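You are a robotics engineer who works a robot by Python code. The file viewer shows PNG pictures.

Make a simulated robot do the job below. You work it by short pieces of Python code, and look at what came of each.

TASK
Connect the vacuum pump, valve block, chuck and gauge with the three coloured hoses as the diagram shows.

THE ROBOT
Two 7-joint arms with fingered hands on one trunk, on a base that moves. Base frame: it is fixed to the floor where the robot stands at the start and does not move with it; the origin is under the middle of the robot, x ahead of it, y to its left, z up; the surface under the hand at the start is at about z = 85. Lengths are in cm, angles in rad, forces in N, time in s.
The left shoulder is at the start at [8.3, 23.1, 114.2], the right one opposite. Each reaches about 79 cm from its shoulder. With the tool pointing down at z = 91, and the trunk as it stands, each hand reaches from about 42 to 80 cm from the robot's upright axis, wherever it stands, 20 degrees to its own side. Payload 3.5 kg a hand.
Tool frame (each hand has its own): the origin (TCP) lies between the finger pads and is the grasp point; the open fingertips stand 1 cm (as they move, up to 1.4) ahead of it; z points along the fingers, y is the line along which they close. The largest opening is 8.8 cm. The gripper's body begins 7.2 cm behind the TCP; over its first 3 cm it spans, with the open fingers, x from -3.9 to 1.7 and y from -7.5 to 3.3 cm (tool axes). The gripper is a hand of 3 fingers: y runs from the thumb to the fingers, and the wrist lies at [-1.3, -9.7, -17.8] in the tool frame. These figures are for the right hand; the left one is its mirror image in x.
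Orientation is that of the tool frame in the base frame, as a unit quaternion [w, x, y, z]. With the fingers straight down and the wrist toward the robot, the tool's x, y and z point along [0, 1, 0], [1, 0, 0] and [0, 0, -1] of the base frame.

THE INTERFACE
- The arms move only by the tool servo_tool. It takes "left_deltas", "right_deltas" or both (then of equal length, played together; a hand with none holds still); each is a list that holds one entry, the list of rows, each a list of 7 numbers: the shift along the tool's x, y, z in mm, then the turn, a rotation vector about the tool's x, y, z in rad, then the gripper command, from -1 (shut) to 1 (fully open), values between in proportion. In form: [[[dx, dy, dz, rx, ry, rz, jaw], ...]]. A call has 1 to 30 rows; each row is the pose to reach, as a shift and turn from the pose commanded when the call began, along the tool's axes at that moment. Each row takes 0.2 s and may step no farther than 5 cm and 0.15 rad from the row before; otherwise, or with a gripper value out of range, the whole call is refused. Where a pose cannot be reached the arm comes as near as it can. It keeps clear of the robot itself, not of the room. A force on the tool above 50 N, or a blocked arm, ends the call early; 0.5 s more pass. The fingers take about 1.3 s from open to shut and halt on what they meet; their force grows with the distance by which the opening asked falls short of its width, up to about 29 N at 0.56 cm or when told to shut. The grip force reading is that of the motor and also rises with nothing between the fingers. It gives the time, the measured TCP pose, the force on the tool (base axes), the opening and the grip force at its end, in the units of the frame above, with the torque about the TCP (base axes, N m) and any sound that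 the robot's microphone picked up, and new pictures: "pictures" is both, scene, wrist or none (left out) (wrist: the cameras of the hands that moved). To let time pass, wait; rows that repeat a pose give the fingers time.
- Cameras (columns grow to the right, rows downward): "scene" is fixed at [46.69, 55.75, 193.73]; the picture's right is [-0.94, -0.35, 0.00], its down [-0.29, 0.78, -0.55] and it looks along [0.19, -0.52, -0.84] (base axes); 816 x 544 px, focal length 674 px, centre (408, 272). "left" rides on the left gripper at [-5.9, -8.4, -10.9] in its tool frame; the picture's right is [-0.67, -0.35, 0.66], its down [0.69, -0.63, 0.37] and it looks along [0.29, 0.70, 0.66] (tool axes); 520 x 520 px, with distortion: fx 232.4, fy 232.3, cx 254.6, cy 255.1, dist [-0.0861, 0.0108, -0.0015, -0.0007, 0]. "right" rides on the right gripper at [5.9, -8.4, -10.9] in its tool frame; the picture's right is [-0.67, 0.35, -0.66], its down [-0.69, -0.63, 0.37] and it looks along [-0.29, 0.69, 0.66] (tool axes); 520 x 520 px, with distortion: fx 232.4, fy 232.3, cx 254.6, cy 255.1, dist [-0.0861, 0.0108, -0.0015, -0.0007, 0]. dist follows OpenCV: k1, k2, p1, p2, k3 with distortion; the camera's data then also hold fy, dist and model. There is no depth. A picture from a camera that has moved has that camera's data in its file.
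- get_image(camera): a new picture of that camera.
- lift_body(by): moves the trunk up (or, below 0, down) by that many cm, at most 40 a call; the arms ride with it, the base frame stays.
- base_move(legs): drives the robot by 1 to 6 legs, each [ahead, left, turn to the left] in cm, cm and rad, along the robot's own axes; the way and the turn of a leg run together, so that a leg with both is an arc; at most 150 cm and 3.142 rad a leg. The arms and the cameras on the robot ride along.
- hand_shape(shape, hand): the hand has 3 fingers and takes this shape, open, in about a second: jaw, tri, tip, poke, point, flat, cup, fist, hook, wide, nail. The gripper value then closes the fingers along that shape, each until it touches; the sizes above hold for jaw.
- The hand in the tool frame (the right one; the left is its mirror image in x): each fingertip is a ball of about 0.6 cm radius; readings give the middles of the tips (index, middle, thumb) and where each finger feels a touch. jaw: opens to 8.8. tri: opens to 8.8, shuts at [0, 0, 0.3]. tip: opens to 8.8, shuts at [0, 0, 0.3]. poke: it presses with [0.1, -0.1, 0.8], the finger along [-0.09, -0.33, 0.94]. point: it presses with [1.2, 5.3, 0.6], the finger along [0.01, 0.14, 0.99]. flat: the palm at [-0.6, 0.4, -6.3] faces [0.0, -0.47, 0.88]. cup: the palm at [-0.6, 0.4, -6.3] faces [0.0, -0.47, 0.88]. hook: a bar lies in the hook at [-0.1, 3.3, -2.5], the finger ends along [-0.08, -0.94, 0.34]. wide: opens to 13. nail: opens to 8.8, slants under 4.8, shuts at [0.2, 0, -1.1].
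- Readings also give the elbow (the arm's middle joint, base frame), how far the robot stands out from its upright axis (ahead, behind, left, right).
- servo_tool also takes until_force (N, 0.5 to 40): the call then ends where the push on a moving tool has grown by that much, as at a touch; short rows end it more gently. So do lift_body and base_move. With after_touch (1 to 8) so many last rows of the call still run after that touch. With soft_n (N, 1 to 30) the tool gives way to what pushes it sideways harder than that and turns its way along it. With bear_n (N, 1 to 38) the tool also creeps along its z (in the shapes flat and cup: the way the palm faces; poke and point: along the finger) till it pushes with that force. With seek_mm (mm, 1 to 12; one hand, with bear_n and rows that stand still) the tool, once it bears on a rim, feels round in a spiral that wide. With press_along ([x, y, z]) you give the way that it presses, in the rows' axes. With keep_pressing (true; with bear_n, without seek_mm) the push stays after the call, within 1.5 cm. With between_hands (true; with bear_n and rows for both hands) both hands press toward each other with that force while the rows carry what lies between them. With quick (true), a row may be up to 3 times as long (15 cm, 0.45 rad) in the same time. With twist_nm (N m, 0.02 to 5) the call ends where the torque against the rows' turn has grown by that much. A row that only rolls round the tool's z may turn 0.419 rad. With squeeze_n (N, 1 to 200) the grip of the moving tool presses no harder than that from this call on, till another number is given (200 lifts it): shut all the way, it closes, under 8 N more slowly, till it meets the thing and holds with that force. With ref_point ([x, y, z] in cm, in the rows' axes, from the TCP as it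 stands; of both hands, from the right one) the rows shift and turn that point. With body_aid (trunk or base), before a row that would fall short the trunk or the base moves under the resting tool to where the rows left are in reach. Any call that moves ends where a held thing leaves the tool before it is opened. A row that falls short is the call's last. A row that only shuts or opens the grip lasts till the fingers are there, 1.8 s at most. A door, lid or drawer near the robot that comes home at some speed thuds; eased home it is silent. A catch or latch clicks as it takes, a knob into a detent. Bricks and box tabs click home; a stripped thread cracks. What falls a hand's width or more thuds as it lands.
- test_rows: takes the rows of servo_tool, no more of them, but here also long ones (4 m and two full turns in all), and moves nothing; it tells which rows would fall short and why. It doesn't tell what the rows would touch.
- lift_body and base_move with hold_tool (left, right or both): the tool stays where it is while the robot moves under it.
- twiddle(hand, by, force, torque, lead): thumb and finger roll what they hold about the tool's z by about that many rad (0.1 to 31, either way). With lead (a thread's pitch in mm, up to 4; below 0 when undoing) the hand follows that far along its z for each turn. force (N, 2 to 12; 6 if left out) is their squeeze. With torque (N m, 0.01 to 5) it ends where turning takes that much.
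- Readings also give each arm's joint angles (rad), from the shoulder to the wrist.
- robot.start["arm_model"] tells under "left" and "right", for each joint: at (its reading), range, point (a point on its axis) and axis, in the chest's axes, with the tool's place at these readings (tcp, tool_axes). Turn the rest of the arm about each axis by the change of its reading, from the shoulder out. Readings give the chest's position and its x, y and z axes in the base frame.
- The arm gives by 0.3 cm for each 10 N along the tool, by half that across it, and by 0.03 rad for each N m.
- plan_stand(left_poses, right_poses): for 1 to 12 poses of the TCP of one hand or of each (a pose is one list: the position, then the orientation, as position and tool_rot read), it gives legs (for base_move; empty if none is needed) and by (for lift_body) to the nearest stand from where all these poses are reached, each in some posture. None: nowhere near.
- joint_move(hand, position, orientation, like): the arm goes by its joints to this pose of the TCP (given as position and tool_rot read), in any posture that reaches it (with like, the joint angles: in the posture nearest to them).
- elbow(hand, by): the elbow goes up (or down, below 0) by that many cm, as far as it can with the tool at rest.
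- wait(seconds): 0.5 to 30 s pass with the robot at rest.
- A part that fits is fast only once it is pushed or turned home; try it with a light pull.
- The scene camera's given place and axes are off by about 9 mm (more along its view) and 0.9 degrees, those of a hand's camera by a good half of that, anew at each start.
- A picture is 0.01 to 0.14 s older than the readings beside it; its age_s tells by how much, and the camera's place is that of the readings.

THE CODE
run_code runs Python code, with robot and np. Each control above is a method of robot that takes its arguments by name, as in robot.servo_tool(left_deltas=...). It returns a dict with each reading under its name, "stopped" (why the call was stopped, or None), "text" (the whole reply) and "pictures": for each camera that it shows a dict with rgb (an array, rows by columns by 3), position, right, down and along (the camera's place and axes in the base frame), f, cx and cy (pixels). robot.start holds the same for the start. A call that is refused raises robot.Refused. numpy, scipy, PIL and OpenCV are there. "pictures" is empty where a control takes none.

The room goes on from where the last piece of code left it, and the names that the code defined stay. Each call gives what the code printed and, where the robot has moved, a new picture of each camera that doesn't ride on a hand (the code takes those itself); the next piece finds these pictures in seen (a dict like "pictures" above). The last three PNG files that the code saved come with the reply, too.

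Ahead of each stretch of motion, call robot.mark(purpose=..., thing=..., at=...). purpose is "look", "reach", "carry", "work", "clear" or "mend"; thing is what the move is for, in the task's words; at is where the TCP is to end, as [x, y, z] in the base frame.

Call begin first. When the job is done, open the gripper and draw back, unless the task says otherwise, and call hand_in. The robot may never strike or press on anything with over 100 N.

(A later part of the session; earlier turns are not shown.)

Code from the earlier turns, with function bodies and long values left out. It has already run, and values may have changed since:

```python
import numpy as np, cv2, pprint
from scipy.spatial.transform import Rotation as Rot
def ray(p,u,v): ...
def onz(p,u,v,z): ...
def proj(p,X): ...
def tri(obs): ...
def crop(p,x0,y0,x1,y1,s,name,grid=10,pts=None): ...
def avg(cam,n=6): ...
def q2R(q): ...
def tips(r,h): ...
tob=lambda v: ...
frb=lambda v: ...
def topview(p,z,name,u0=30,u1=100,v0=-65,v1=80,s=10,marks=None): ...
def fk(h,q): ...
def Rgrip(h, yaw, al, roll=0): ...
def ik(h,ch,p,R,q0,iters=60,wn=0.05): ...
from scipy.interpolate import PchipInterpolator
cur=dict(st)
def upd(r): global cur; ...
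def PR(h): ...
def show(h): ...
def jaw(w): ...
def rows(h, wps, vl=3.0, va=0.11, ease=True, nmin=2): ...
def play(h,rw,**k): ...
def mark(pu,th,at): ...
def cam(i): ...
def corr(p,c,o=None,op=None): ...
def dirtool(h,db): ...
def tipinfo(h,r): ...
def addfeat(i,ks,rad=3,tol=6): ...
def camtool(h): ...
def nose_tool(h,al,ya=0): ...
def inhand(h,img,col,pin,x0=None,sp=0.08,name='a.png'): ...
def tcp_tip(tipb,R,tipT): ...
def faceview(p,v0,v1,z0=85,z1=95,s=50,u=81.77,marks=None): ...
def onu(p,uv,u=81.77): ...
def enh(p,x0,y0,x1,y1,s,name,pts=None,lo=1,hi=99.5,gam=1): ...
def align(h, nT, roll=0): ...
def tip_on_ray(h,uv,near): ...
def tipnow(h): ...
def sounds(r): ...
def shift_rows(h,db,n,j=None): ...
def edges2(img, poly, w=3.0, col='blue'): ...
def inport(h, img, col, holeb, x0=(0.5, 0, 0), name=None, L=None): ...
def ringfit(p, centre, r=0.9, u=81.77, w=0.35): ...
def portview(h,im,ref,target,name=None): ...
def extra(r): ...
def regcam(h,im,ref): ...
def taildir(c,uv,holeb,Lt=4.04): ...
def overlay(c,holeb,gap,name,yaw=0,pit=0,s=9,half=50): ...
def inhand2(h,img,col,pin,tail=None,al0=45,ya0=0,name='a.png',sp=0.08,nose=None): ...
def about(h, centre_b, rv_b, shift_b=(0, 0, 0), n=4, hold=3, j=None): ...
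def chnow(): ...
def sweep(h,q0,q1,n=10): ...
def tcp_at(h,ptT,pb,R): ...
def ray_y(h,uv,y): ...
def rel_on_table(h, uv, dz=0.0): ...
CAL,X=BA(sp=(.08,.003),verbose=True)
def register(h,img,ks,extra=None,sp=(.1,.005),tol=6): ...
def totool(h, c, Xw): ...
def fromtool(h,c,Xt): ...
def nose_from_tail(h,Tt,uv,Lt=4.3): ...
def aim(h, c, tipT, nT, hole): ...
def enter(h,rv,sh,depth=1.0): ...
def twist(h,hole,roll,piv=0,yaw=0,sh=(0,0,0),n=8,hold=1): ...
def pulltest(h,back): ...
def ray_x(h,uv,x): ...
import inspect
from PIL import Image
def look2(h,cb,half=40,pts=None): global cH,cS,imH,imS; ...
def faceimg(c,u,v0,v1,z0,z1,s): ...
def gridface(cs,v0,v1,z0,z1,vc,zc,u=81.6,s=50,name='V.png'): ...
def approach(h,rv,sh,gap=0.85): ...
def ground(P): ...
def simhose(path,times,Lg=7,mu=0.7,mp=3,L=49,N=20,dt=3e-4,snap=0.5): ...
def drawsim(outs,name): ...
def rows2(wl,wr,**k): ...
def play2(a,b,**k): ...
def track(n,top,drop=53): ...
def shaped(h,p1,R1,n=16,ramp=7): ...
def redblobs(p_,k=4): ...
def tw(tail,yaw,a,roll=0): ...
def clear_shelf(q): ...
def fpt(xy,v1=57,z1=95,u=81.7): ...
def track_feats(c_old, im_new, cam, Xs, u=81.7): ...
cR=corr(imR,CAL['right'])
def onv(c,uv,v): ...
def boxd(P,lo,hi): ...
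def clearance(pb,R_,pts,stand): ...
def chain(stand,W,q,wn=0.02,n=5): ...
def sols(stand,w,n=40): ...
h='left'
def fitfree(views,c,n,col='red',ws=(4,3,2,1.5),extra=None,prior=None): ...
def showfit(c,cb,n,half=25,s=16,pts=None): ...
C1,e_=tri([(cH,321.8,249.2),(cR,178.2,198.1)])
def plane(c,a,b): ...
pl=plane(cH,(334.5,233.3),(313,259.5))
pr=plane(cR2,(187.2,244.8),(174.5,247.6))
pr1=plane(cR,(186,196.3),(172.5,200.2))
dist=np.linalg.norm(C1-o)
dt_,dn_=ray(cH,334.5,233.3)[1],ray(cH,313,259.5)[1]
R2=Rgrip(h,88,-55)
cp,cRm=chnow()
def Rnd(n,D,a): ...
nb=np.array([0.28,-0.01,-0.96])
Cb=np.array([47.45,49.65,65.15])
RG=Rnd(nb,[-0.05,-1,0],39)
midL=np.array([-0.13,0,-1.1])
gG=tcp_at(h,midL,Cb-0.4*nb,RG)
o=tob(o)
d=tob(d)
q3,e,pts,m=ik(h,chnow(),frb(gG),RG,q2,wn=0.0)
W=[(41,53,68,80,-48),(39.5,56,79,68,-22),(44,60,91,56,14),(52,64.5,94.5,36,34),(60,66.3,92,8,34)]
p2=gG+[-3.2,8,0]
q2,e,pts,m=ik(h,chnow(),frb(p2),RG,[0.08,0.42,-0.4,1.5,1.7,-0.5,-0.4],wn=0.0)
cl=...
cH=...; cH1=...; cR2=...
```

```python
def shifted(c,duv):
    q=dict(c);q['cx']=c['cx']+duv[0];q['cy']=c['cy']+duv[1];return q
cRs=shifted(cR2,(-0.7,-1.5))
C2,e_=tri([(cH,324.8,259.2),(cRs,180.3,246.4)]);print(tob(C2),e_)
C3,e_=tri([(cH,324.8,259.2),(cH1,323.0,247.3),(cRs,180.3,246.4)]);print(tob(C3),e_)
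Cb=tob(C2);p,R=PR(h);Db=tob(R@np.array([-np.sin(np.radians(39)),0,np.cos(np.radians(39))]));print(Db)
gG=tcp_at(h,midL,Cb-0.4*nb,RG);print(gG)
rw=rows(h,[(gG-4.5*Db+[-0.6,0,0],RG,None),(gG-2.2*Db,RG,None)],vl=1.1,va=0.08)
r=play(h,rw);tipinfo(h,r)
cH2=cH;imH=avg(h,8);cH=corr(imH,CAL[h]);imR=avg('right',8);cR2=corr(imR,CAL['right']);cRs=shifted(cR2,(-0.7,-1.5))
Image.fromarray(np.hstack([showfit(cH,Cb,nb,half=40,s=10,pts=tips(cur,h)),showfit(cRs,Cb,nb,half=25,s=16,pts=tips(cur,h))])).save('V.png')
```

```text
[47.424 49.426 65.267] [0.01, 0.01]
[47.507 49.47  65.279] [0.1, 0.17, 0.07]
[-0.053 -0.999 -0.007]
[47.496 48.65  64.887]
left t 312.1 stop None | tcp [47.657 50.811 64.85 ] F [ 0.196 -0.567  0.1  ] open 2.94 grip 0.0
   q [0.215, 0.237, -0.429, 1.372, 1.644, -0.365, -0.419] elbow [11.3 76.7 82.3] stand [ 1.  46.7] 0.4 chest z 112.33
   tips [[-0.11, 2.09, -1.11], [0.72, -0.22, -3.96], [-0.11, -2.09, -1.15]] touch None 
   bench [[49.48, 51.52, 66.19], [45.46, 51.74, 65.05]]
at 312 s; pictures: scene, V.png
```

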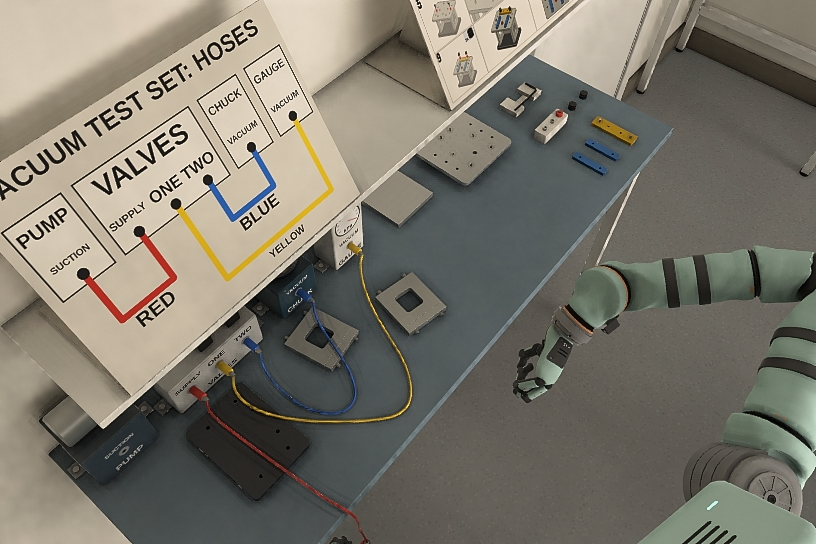

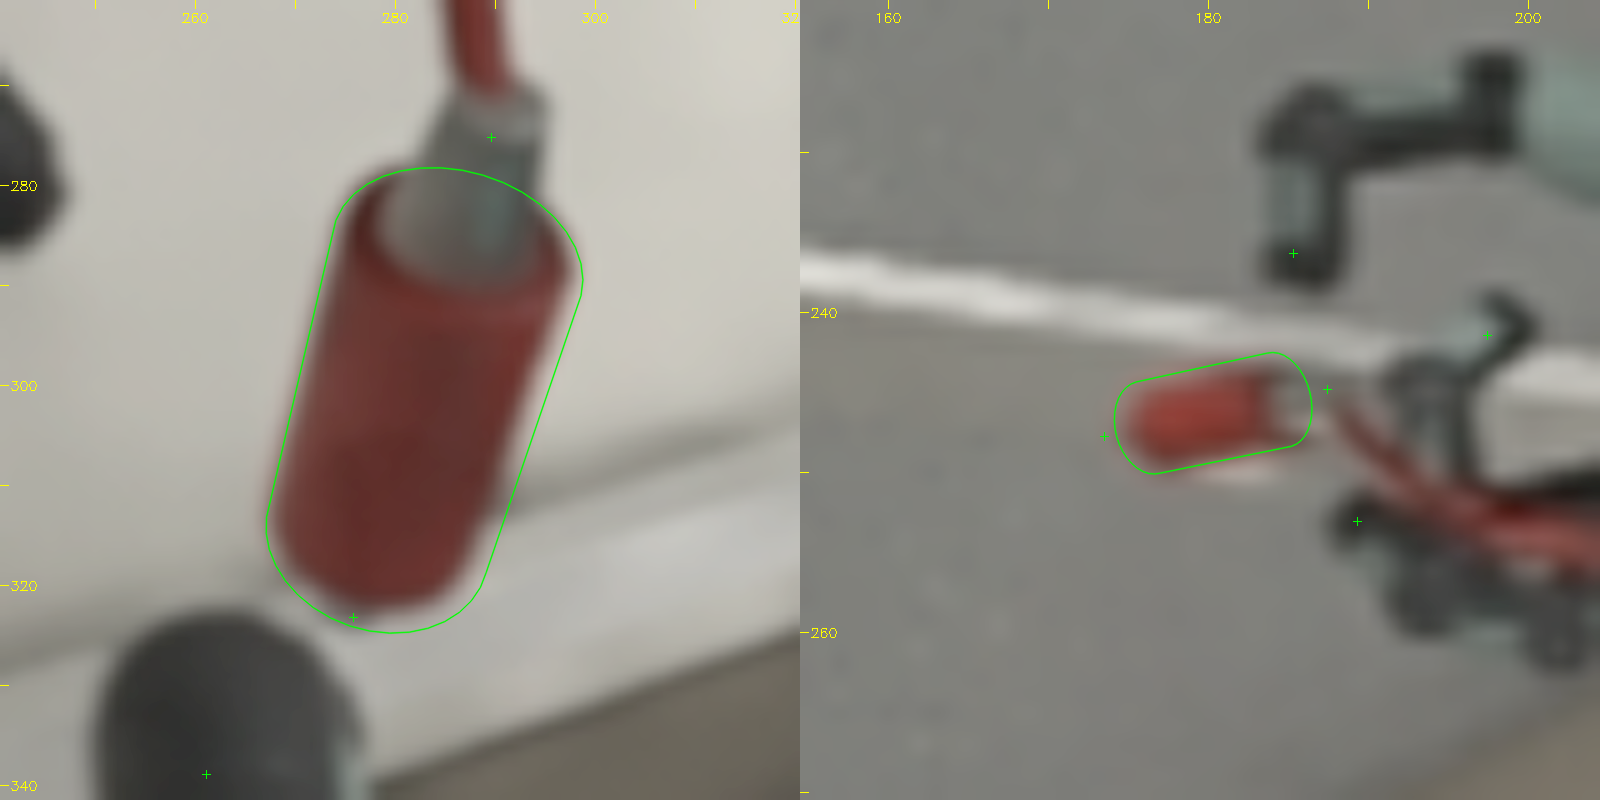

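```python
C2,e_=tri([(cH,282.3,299.6),(cRs,180.3,246.3)]);print(tob(C2),e_)
p,R=PR(h);Cb=tob(C2);gG=tcp_at(h,midL,Cb-0.4*nb,R);print(gG-tob(p))
r=play(h,rows(h,[(gG,None,jaw(2.2))],vl=0.6));tipinfo(h,r)
imH=avg(h,8);cH=corr(imH,CAL[h]);imR=avg('right',8);cR2=corr(imR,CAL['right']);cRs=shifted(cR2,(-0.7,-1.5));imS=avg('scene',4);cS=corr(imS,CAL['scene'])
Image.fromarray(np.hstack([showfit(cH,Cb,nb,half=40,s=10,pts=tips(cur,h)),showfit(cRs,Cb,nb,half=25,s=16,pts=tips(cur,h))])).save('V.png')
ft=np.array(cur[h+'_fingertips']);pin=(ft[0]+ft[2])/2
x,tipT,nT=inhand2(h,imH,'red',pin,al0=39,ya0=0,name='a.png',sp=0.15)
```

```text
[47.43  49.368 65.367] [0.05, 0.05]
[-0.154 -2.218  0.135]
left t 313.7 stop None | tcp [47.439 48.598 64.97 ] F [-0.443  0.058  0.3  ] open 2.21 grip 0.0
   q [0.227, 0.209, -0.466, 1.37, 1.543, -0.319, -0.351] elbow [12.  75.7 82.3] stand [ 1.  46.7] 0.4 chest z 112.33
   tips [[-0.18, 1.67, -1.09], [0.75, -0.28, -3.84], [-0.11, -1.76, -1.07]] touch None 
   bench [[48.84, 49.27, 66.23], [45.57, 49.44, 65.21]]
centre [ 0.209 -0.051 -0.73 ] tilt 35.2 yaw -6.6 pinch behind centre 0.49 nose tip [ 1.951 -0.299  0.497] n 49 med 0.18
at 314 s; pictures: scene, V.png, a.png
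```

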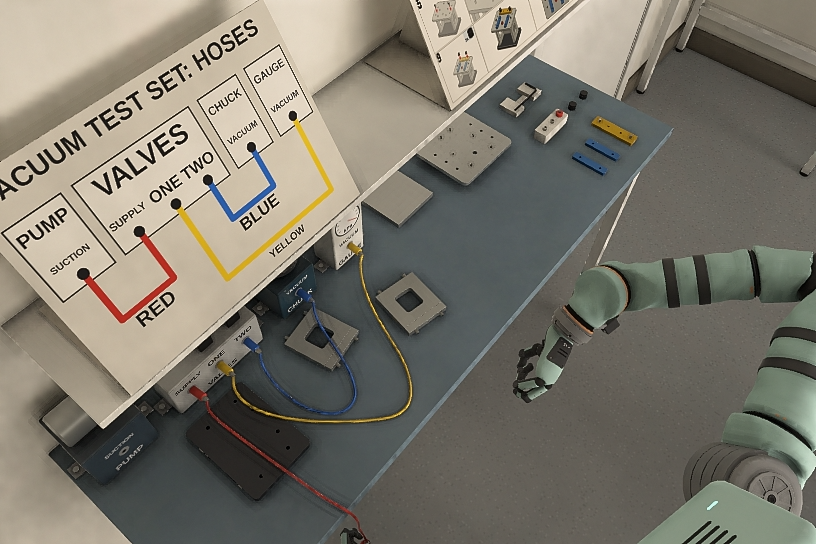

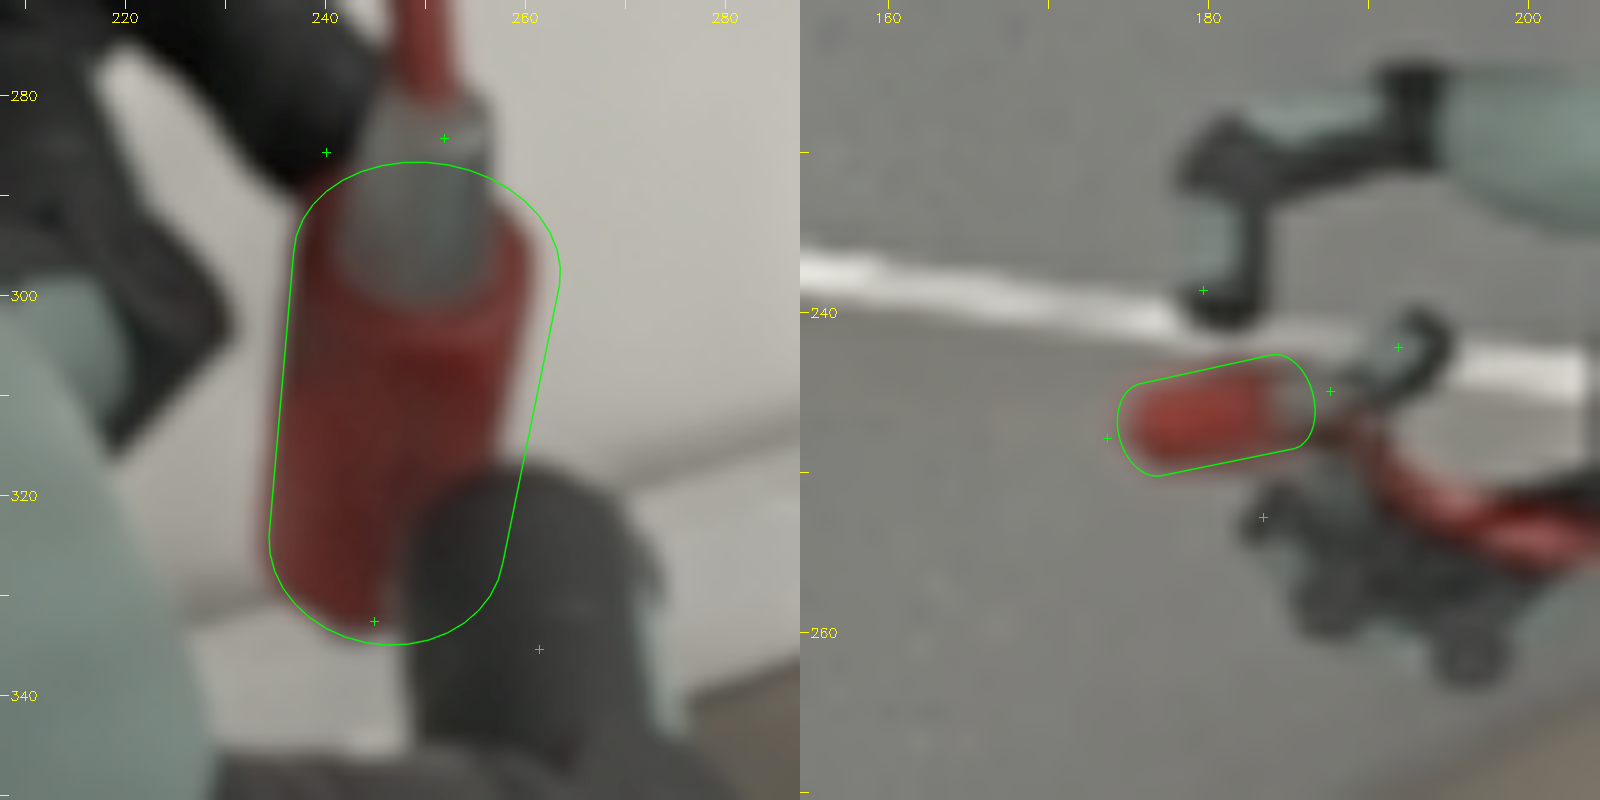

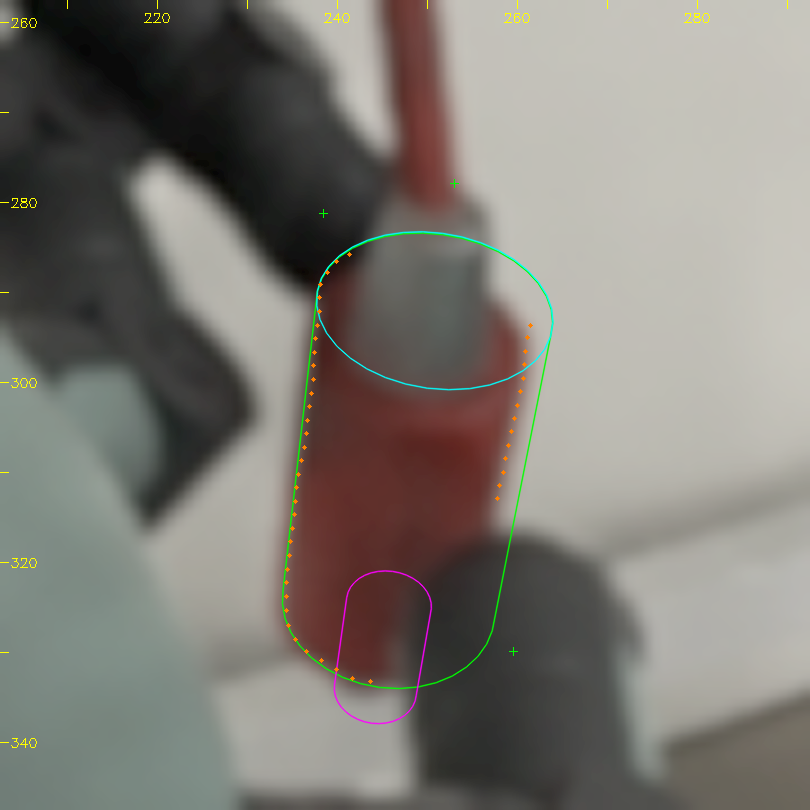

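```python
r=play(h,[[0,0,0,0,0,0,-1],[0,0,0,0,0,0,-1]],squeeze_n=7);tipinfo(h,r)
imH=avg(h,6);cH=corr(imH,CAL[h])
ft=np.array(cur[h+'_fingertips']);pin=(ft[0]+ft[2])/2
x,tipT,nT=inhand2(h,imH,'red',pin,al0=38,ya0=0,name='a.png',sp=0.15)
p,R=PR(h);pb=tob(p)
W=[(41.5,52,67.5,82,-50),(39.5,55,78,70,-24),(43,59,90,58,12),(51,64,94.5,38,36),(60,66.3,93,10,38)]
wp=[(w[:3],Rgrip(h,w[3],w[4]),None) for w in W]
rw=rows(h,wp,vl=2.6,va=0.125);print(len(rw),robot.test_rows(left_deltas=[rw[:30]])['text'][:400])
q=chain((1,46.7,0),W,np.array(cur['left_joint angles']),wn=0.0)
```

```text
left t 315.2 stop None | tcp [47.43  48.627 64.96 ] F [-0.156 -0.16   0.2  ] open 0.84 grip 6.9
   q [0.227, 0.209, -0.466, 1.37, 1.545, -0.319, -0.351] elbow [12.  75.7 82.3] stand [ 1.  46.7] 0.4 chest z 112.33
   tips [[-0.23, 0.88, -1.0], [0.71, -0.33, -4.43], [-0.17, -1.34, -1.28]] touch [[-0.23, 0.48, -1.15], None, [-0.2, -0.76, -1.16]] 
   bench [[48.08, 49.23, 65.98], [45.92, 49.58, 65.49]]
centre [ 0.147 -0.252 -0.831] tilt 36.4 yaw -6.9 pinch behind centre 0.46 nose tip [ 1.861 -0.508  0.432] n 40 med 0.18
24 every row is in reach
left fingertips at the last pose, as now bent (base frame): [[77.4, 42.4, 93.8], [76.2, 43.8, 97.1], [77.7, 44.5, 93.9]]
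[ 41.5  52.   67.5  82.  -50. ] [ 0.1   0.34 -0.4   1.71  1.18 -0.76  0.44] e 0.0 m 0.74 elb [ 8. 79. 83.] wr [34. 68. 78.] {'top': 7.8, 'rail': 4.3, 'leg': 7.0, 'col': 3.8}
[ 39.5  55.   78.   70.  -24. ] [ 0.22  0.5  -0.42  2.21  1.01 -1.46  0.95] e 0.0 m 0.30 elb [12. 83. 85.] wr [33. 66. 94.] {'top': 3.3, 'rail': 4.8, 'leg': 8.9, 'col': 4.8}
[43. 59. 90. 58. 12.] [ 0.7   0.64 -0.53  2.4   1.32 -2.26  1.28] e 0.0 m 0.11 elb [26. 85. 92.] wr [ 33.  62. 108.] {'top': 7.1, 'rail': 10.6, 'leg': 13.7, 'col': 11.6}
[51.  64.  94.5 38.  36. ] [ 0.75  0.77 -0.42  2.29  1.14 -1.9   0.49] e 0.0 m 0.22 elb [26. 88. 95.] wr [ 38.  66. 110.] {'top': 9.3, 'rail': 12.5, 'leg': 13.0, 'col': 16.4}
[60.  66.3 93.  10.  38. ] [ 0.77  0.83 -0.32  1.84  1.45 -1.34 -0.55] e 0.0 m 0.68 elb [27. 89. 97.] wr [ 49.  74. 108.] {'top': 7.8, 'rail': 11.0, 'leg': 11.5, 'col': 21.2}
at 315 s; pictures: scene, a.png
```

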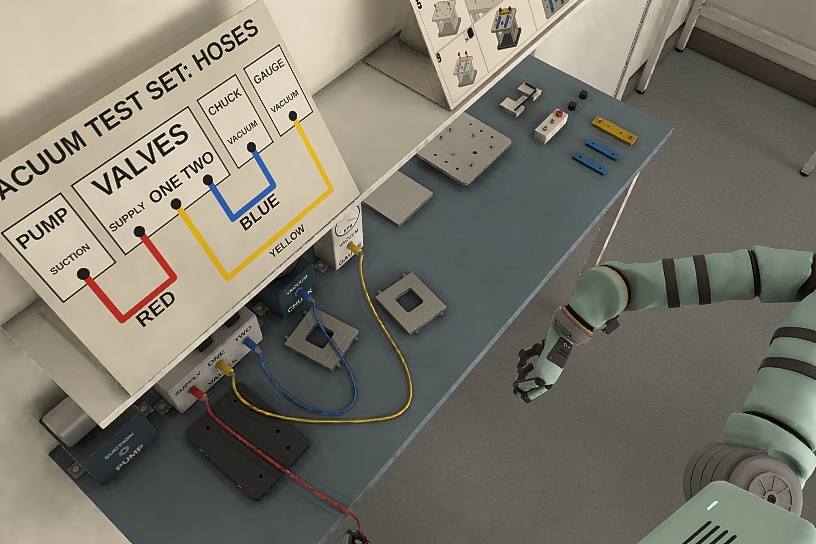

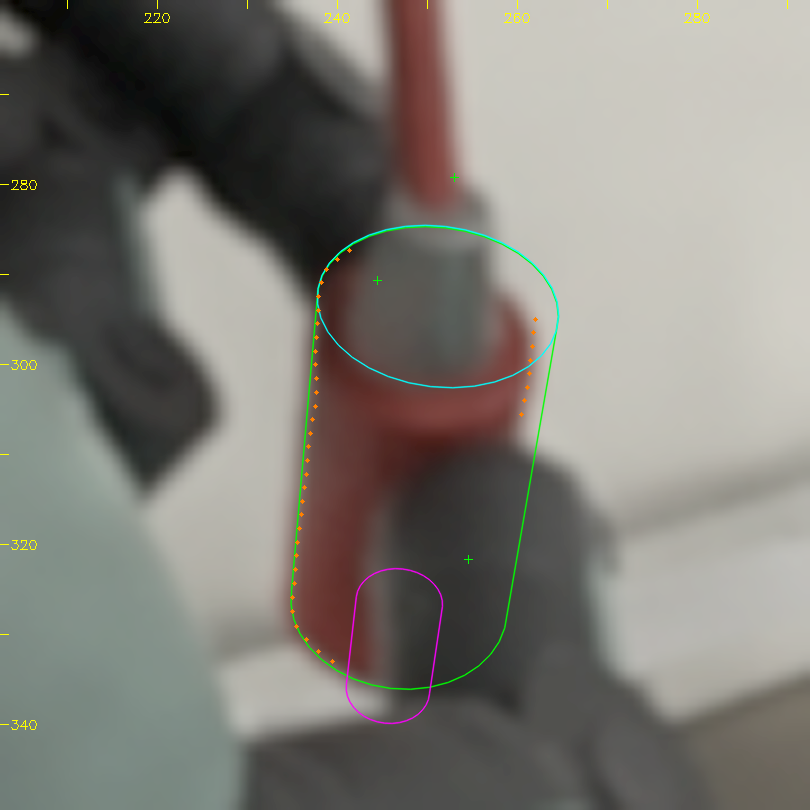

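```python
W=[(42,51.5,68.5,82,-50),(39.3,55,78.5,70,-24),(43,59,90,58,12),(51,64,94.5,38,36),(60,66.3,93,10,38)]
wp=[(w[:3],Rgrip(h,w[3],w[4]),None) for w in W]
rw=rows(h,wp,vl=2.3,va=0.11);t=robot.test_rows(left_deltas=[rw])['text'];print(len(rw),t[:200])
if t.startswith('every'):
    mark('carry','red hose',[80.5,66.3,88.7])
    r=play(h,rw,squeeze_n=24);tipinfo(h,r);print(r.get('heard'))
    imH=avg(h,6);cH=corr(imH,CAL[h]);imR=avg('right',4)
    Image.fromarray(np.hstack([cv2.resize(i['rgb'],None,fx=1.7,fy=1.7,interpolation=cv2.INTER_CUBIC) for i in (imH,imR)])).save('L.png')
    ft=np.array(cur[h+'_fingertips']);pin=(ft[0]+ft[2])/2
    x,tipT,nT=inhand2(h,imH,'red',pin,al0=34,ya0=0,name='a.png',sp=0.15)
```

```text
26 every row is in reach
left fingertips at the last pose, as now bent (base frame): [[77.4, 42.4, 93.8], [76.2, 43.8, 97.1], [77.7, 44.5, 93.9]]
left t 321.5 stop None | tcp [59.995 66.217 93.   ] F [-0.109  1.232 -0.7  ] open 0.0 grip 24.0
   q [0.794, 0.855, -0.361, 1.838, 1.442, -1.283, -0.539] elbow [26.5 90.  97.4] stand [ 1.  46.7] 0.4 chest z 112.32
   tips [[-0.33, 0.19, -1.18], [0.81, -0.2, -4.93], [-0.23, -0.51, -1.2]] touch [None, [0.6, 0.42, -2.83], None] 
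   bench [[59.05, 65.87, 93.73], [59.0, 66.57, 93.8]]
None
numpy/_core/fromnumeric.py:3860: RuntimeWarning: Mean of empty slice.
  return _methods._mean(a, axis=axis, dtype=dtype,
numpy/_core/_methods.py:144: RuntimeWarning: invalid value encountered in scalar divide
  ret = ret.dtype.type(ret / rcount)
centre [-1.184 -0.16  -1.8  ] tilt 34.0 yaw -0.0 pinch behind centre -1.09 nose tip [ 0.594 -0.16  -0.6  ] n 0 med nan
at 322 s; pictures: scene, L.png, a.png
```

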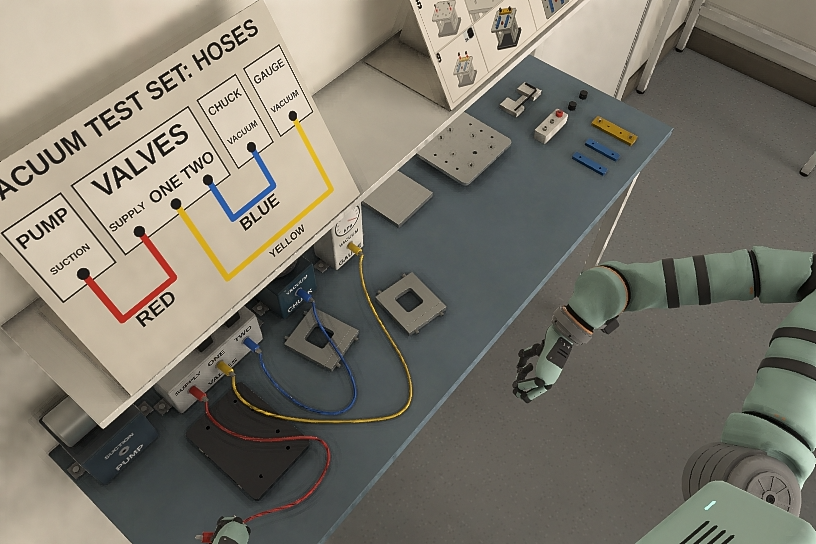

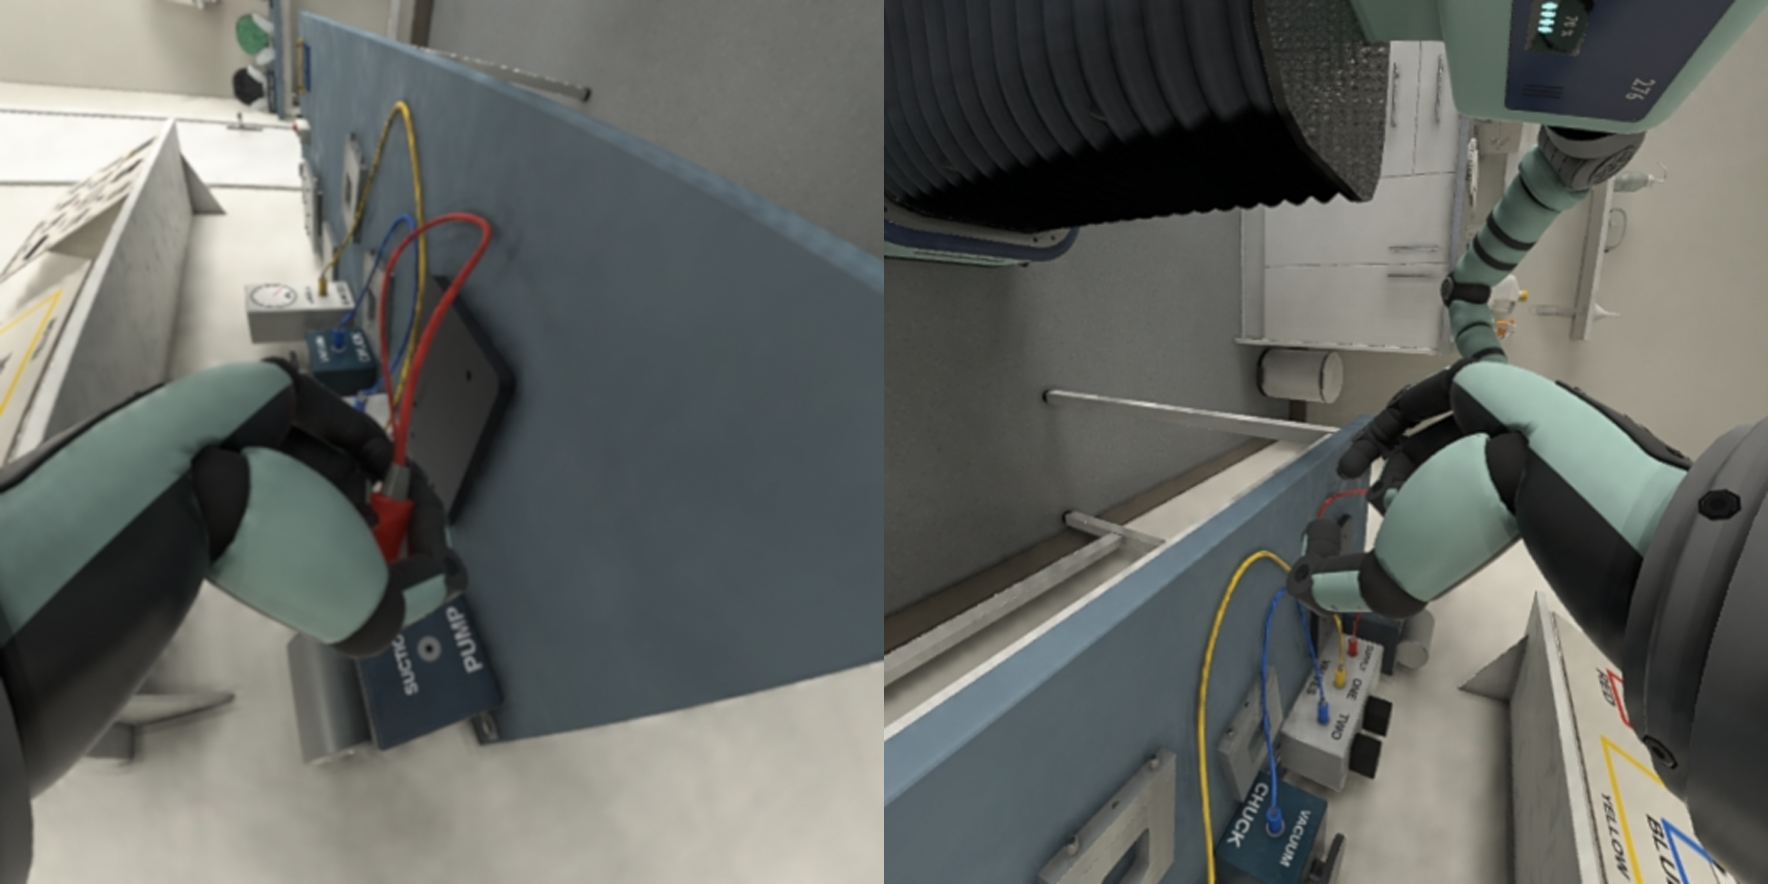

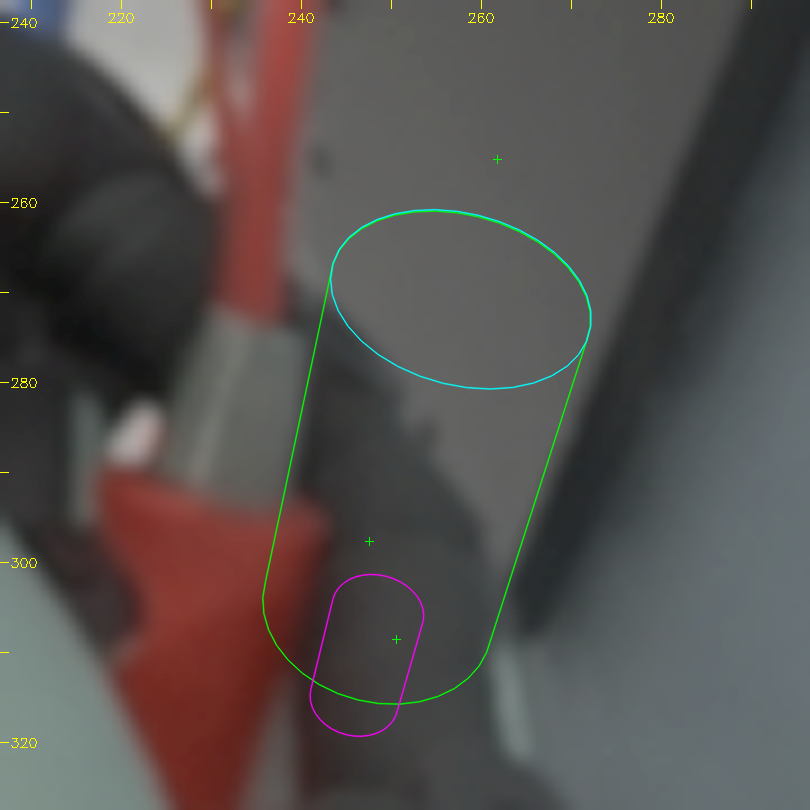

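```python
imS=avg('scene',6);cS=corr(imS,CAL['scene'])
topview(cS,85.6,'T.png',44,86,30,78,18);
a=crop(cS,190,494,260,544,12,None,pts=proj(cS,tips(cur,h)));b=crop(cH,200,255,275,330,8,None,pts=proj(cH,tips(cur,h)))
Image.fromarray(np.hstack([np.clip(255*(i/255.)**0.7,0,255).astype(np.uint8) for i in (a,b)])).save('V.png')
# hose in 3D: match scene samples with the left camera's hose line
ps=[(207,400),(207,415),(216,429),(245,439),(280,439),(305,437),(322,440),(329,452),(324,475),(308,497),(280,510),(252,518)]
pl=np.array([(389,420),(383,360),(383,300),(392,262),(410,235),(440,218),(470,217),(488,230),(480,255),(450,295),(425,340),(410,390),(401,440),(399,465)])/1.7
pl=PchipInterpolator(np.arange(len(pl)),pl,axis=0)(np.linspace(0,len(pl)-1,200))
for uv in ps:
    zs=np.arange(85,99,0.25);P=np.array([onz(cS,*uv,z) for z in zs]);d=np.linalg.norm(proj(cH,P)[:,None]-pl[None],axis=2).min(1)
    loc=[i for i in range(len(zs)) if d[i]<2 and d[i]<=d[max(i-1,0)] and d[i]<=d[min(i+1,len(zs)-1)]];print(uv,[tob(P[i]).round(1).tolist() for i in loc])
```

```text
(207, 400) []
(207, 415) []
(216, 429) []
(245, 439) [[68.8, 53.0, 89.0], [68.2, 53.2, 90.5]]
(280, 439) [[65.3, 49.0, 86.8], [64.0, 49.7, 90.5]]
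(305, 437) [[61.4, 46.8, 89.8]]
(322, 440) [[59.6, 45.1, 88.0]]
(329, 452) [[57.9, 45.4, 86.2]]
(324, 475) [[56.3, 48.5, 85.0]]
(308, 497) [[55.5, 52.8, 86.2], [54.9, 53.1, 88.5]]
(280, 510) [[56.4, 57.3, 89.8], [55.5, 57.6, 93.0]]
(252, 518) [[57.9, 60.9, 92.5], [57.4, 61.0, 94.0]]
at 322 s; pictures: T.png, V.png
```

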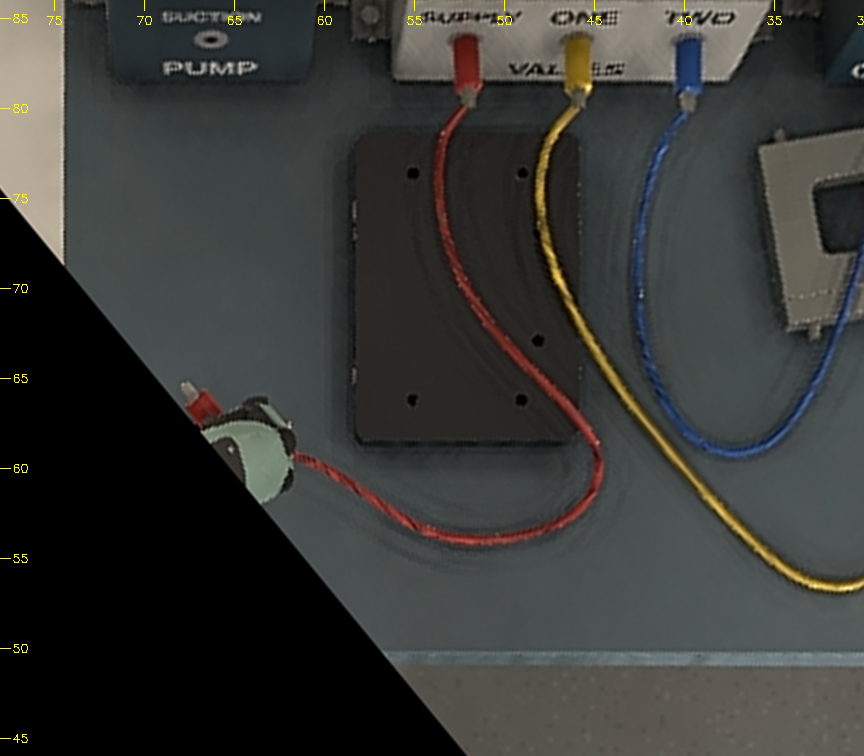

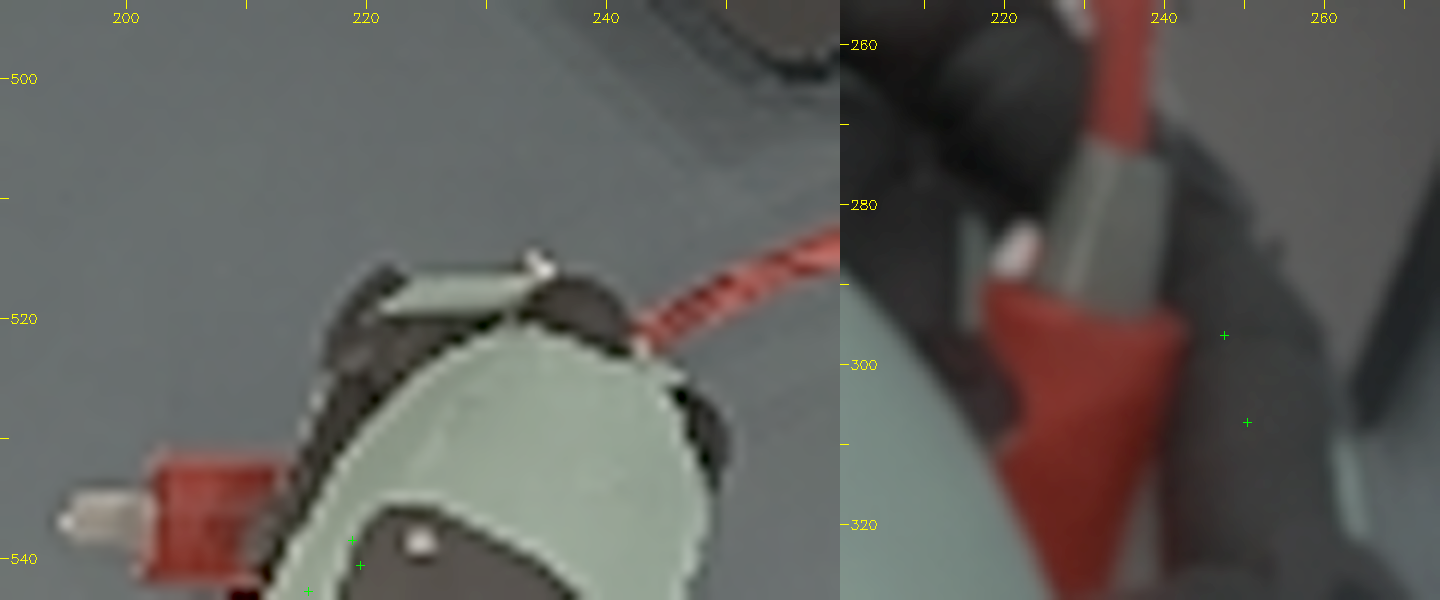

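```python
RS=Rgrip(h,40,39);ft=np.array(cur[h+'_fingertips']);midT=(ft[0]+ft[2])/2
w1=tcp_at(h,midT,[64.2,65.5,87.0],RS);w2=tcp_at(h,midT,[64.3,65.5,85.6],RS)
mark('mend','red hose',w2)
r=play(h,rows(h,[(w1+[-1,0,2],Rgrip(h,33,39),None),(w1,RS,None)],vl=1.4,va=0.09))
r=play(h,rows(h,[(w2,RS,None)],vl=0.22,ease=False),until_force=2.5);tipinfo(h,r)
look2(h,[64.3,65.5,86.5])
topview(cS,85.6,'T.png',44,86,30,78,18);
```

```text
left t 323.9 stop stopped in row 9 (left hand): the held thing left the tool; the commanded pose is now the measured one | tcp [64.879 66.172 86.56 ] F [-0.385  0.502  0.1  ] open 0.0 grip 24.2
   q [0.81, 0.585, -0.449, 1.667, 0.771, -1.349, -0.021] elbow [28.3 83.1 93.1] stand [ 1.  46.7] 0.4 chest z 112.3
left t 326.2 stop stopped in row 8 (left hand): the force on the tool changed by as much as was asked; the commanded pose now lies on the row's line, as far along as the tool got | tcp [65.201 65.977 84.95 ] F [0.025 0.538 1.   ] open 0.0 grip 23.9
   q [0.798, 0.569, -0.463, 1.635, 0.724, -1.297, -0.026] elbow [28.1 82.8 92.4] stand [ 1.  46.7] 0.4 chest z 112.3
   tips [[-0.33, 0.19, -1.18], [0.81, -0.2, -4.93], [-0.23, -0.51, -1.2]] touch [None, [0.54, 0.44, -2.81], None] 
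   bench [[64.55, 65.19, 85.66], [64.15, 65.77, 85.74]]
at 326 s; pictures: scene, V.png, T.png
```

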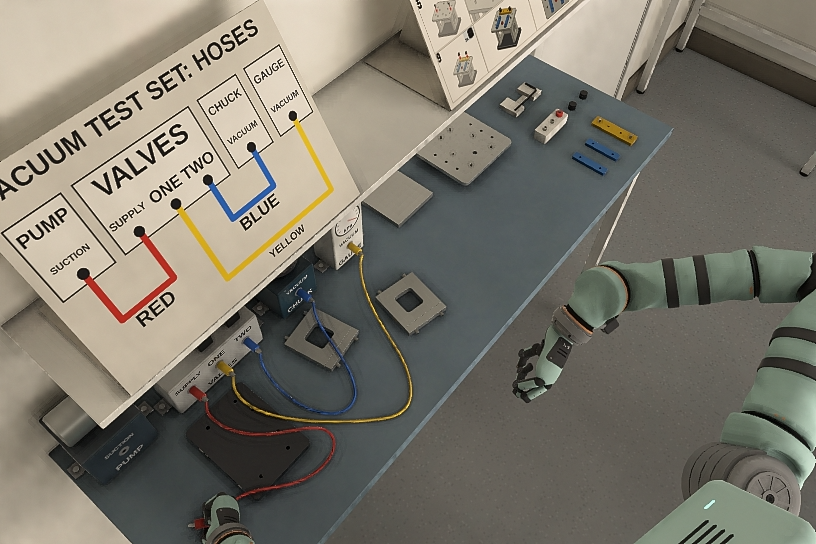

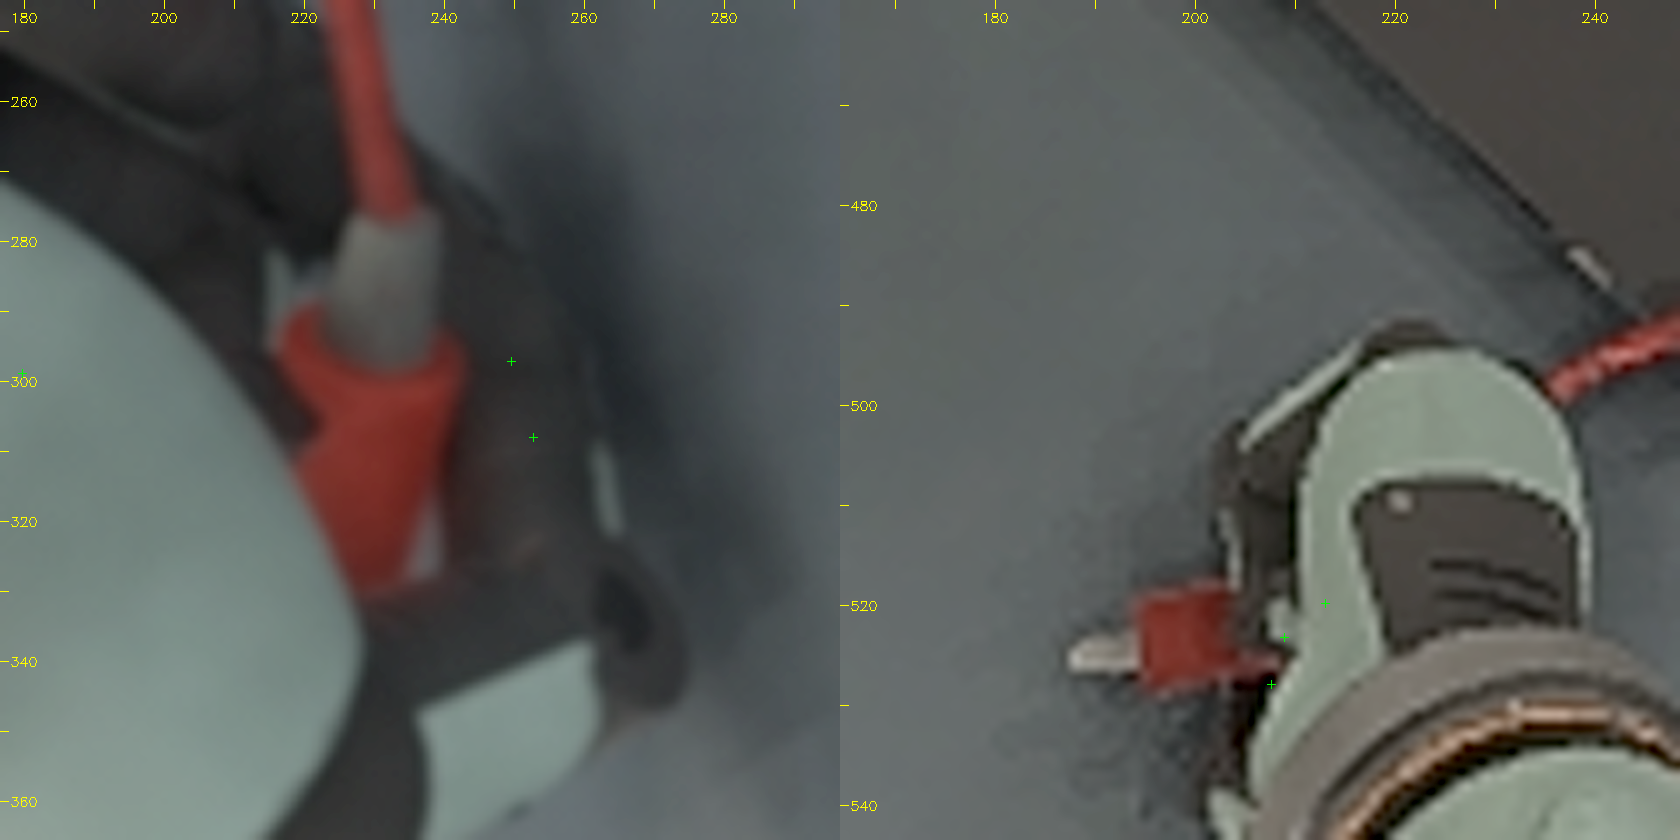

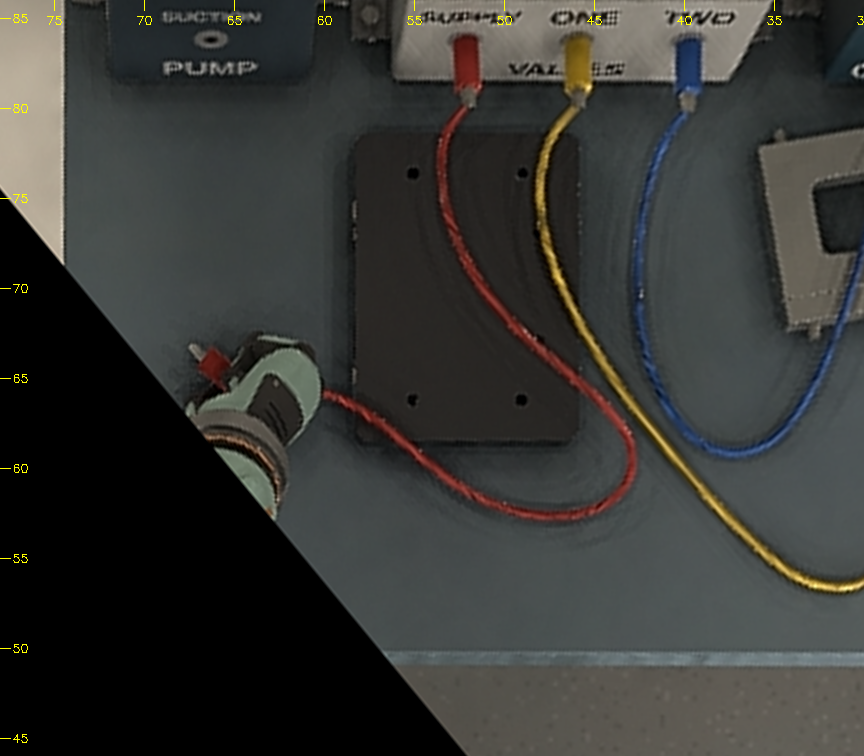

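```python
d=np.array(dirtool(h,[0,0,1]))*0.8
r=play(h,[[*map(float,d),0,0,0,jaw(2.0)],[*map(float,d),0,0,0,jaw(2.0)],[*map(float,d),0,0,0,jaw(2.0)]]);tipinfo(h,r);print(r.get('heard'))
look2(h,[64.3,65.5,86.5])
topview(cS,85.85,'T.png',56,72,58,74,50);
```

```text
left t 327.6 stop None | tcp [65.219 65.983 84.99 ] F [0.189 0.065 0.8  ] open 2.09 grip 0.1
   q [0.798, 0.571, -0.461, 1.635, 0.726, -1.299, -0.026] elbow [28.1 82.6 92.2] stand [ 1.  46.7] 0.4 chest z 112.3
   tips [[-0.19, 1.54, -0.97], [0.7, -0.26, -3.96], [-0.13, -1.66, -1.18]] touch None 
   bench [[65.62, 64.32, 85.63], [63.51, 66.72, 85.82]]
None
at 328 s; pictures: scene, V.png, T.png
```

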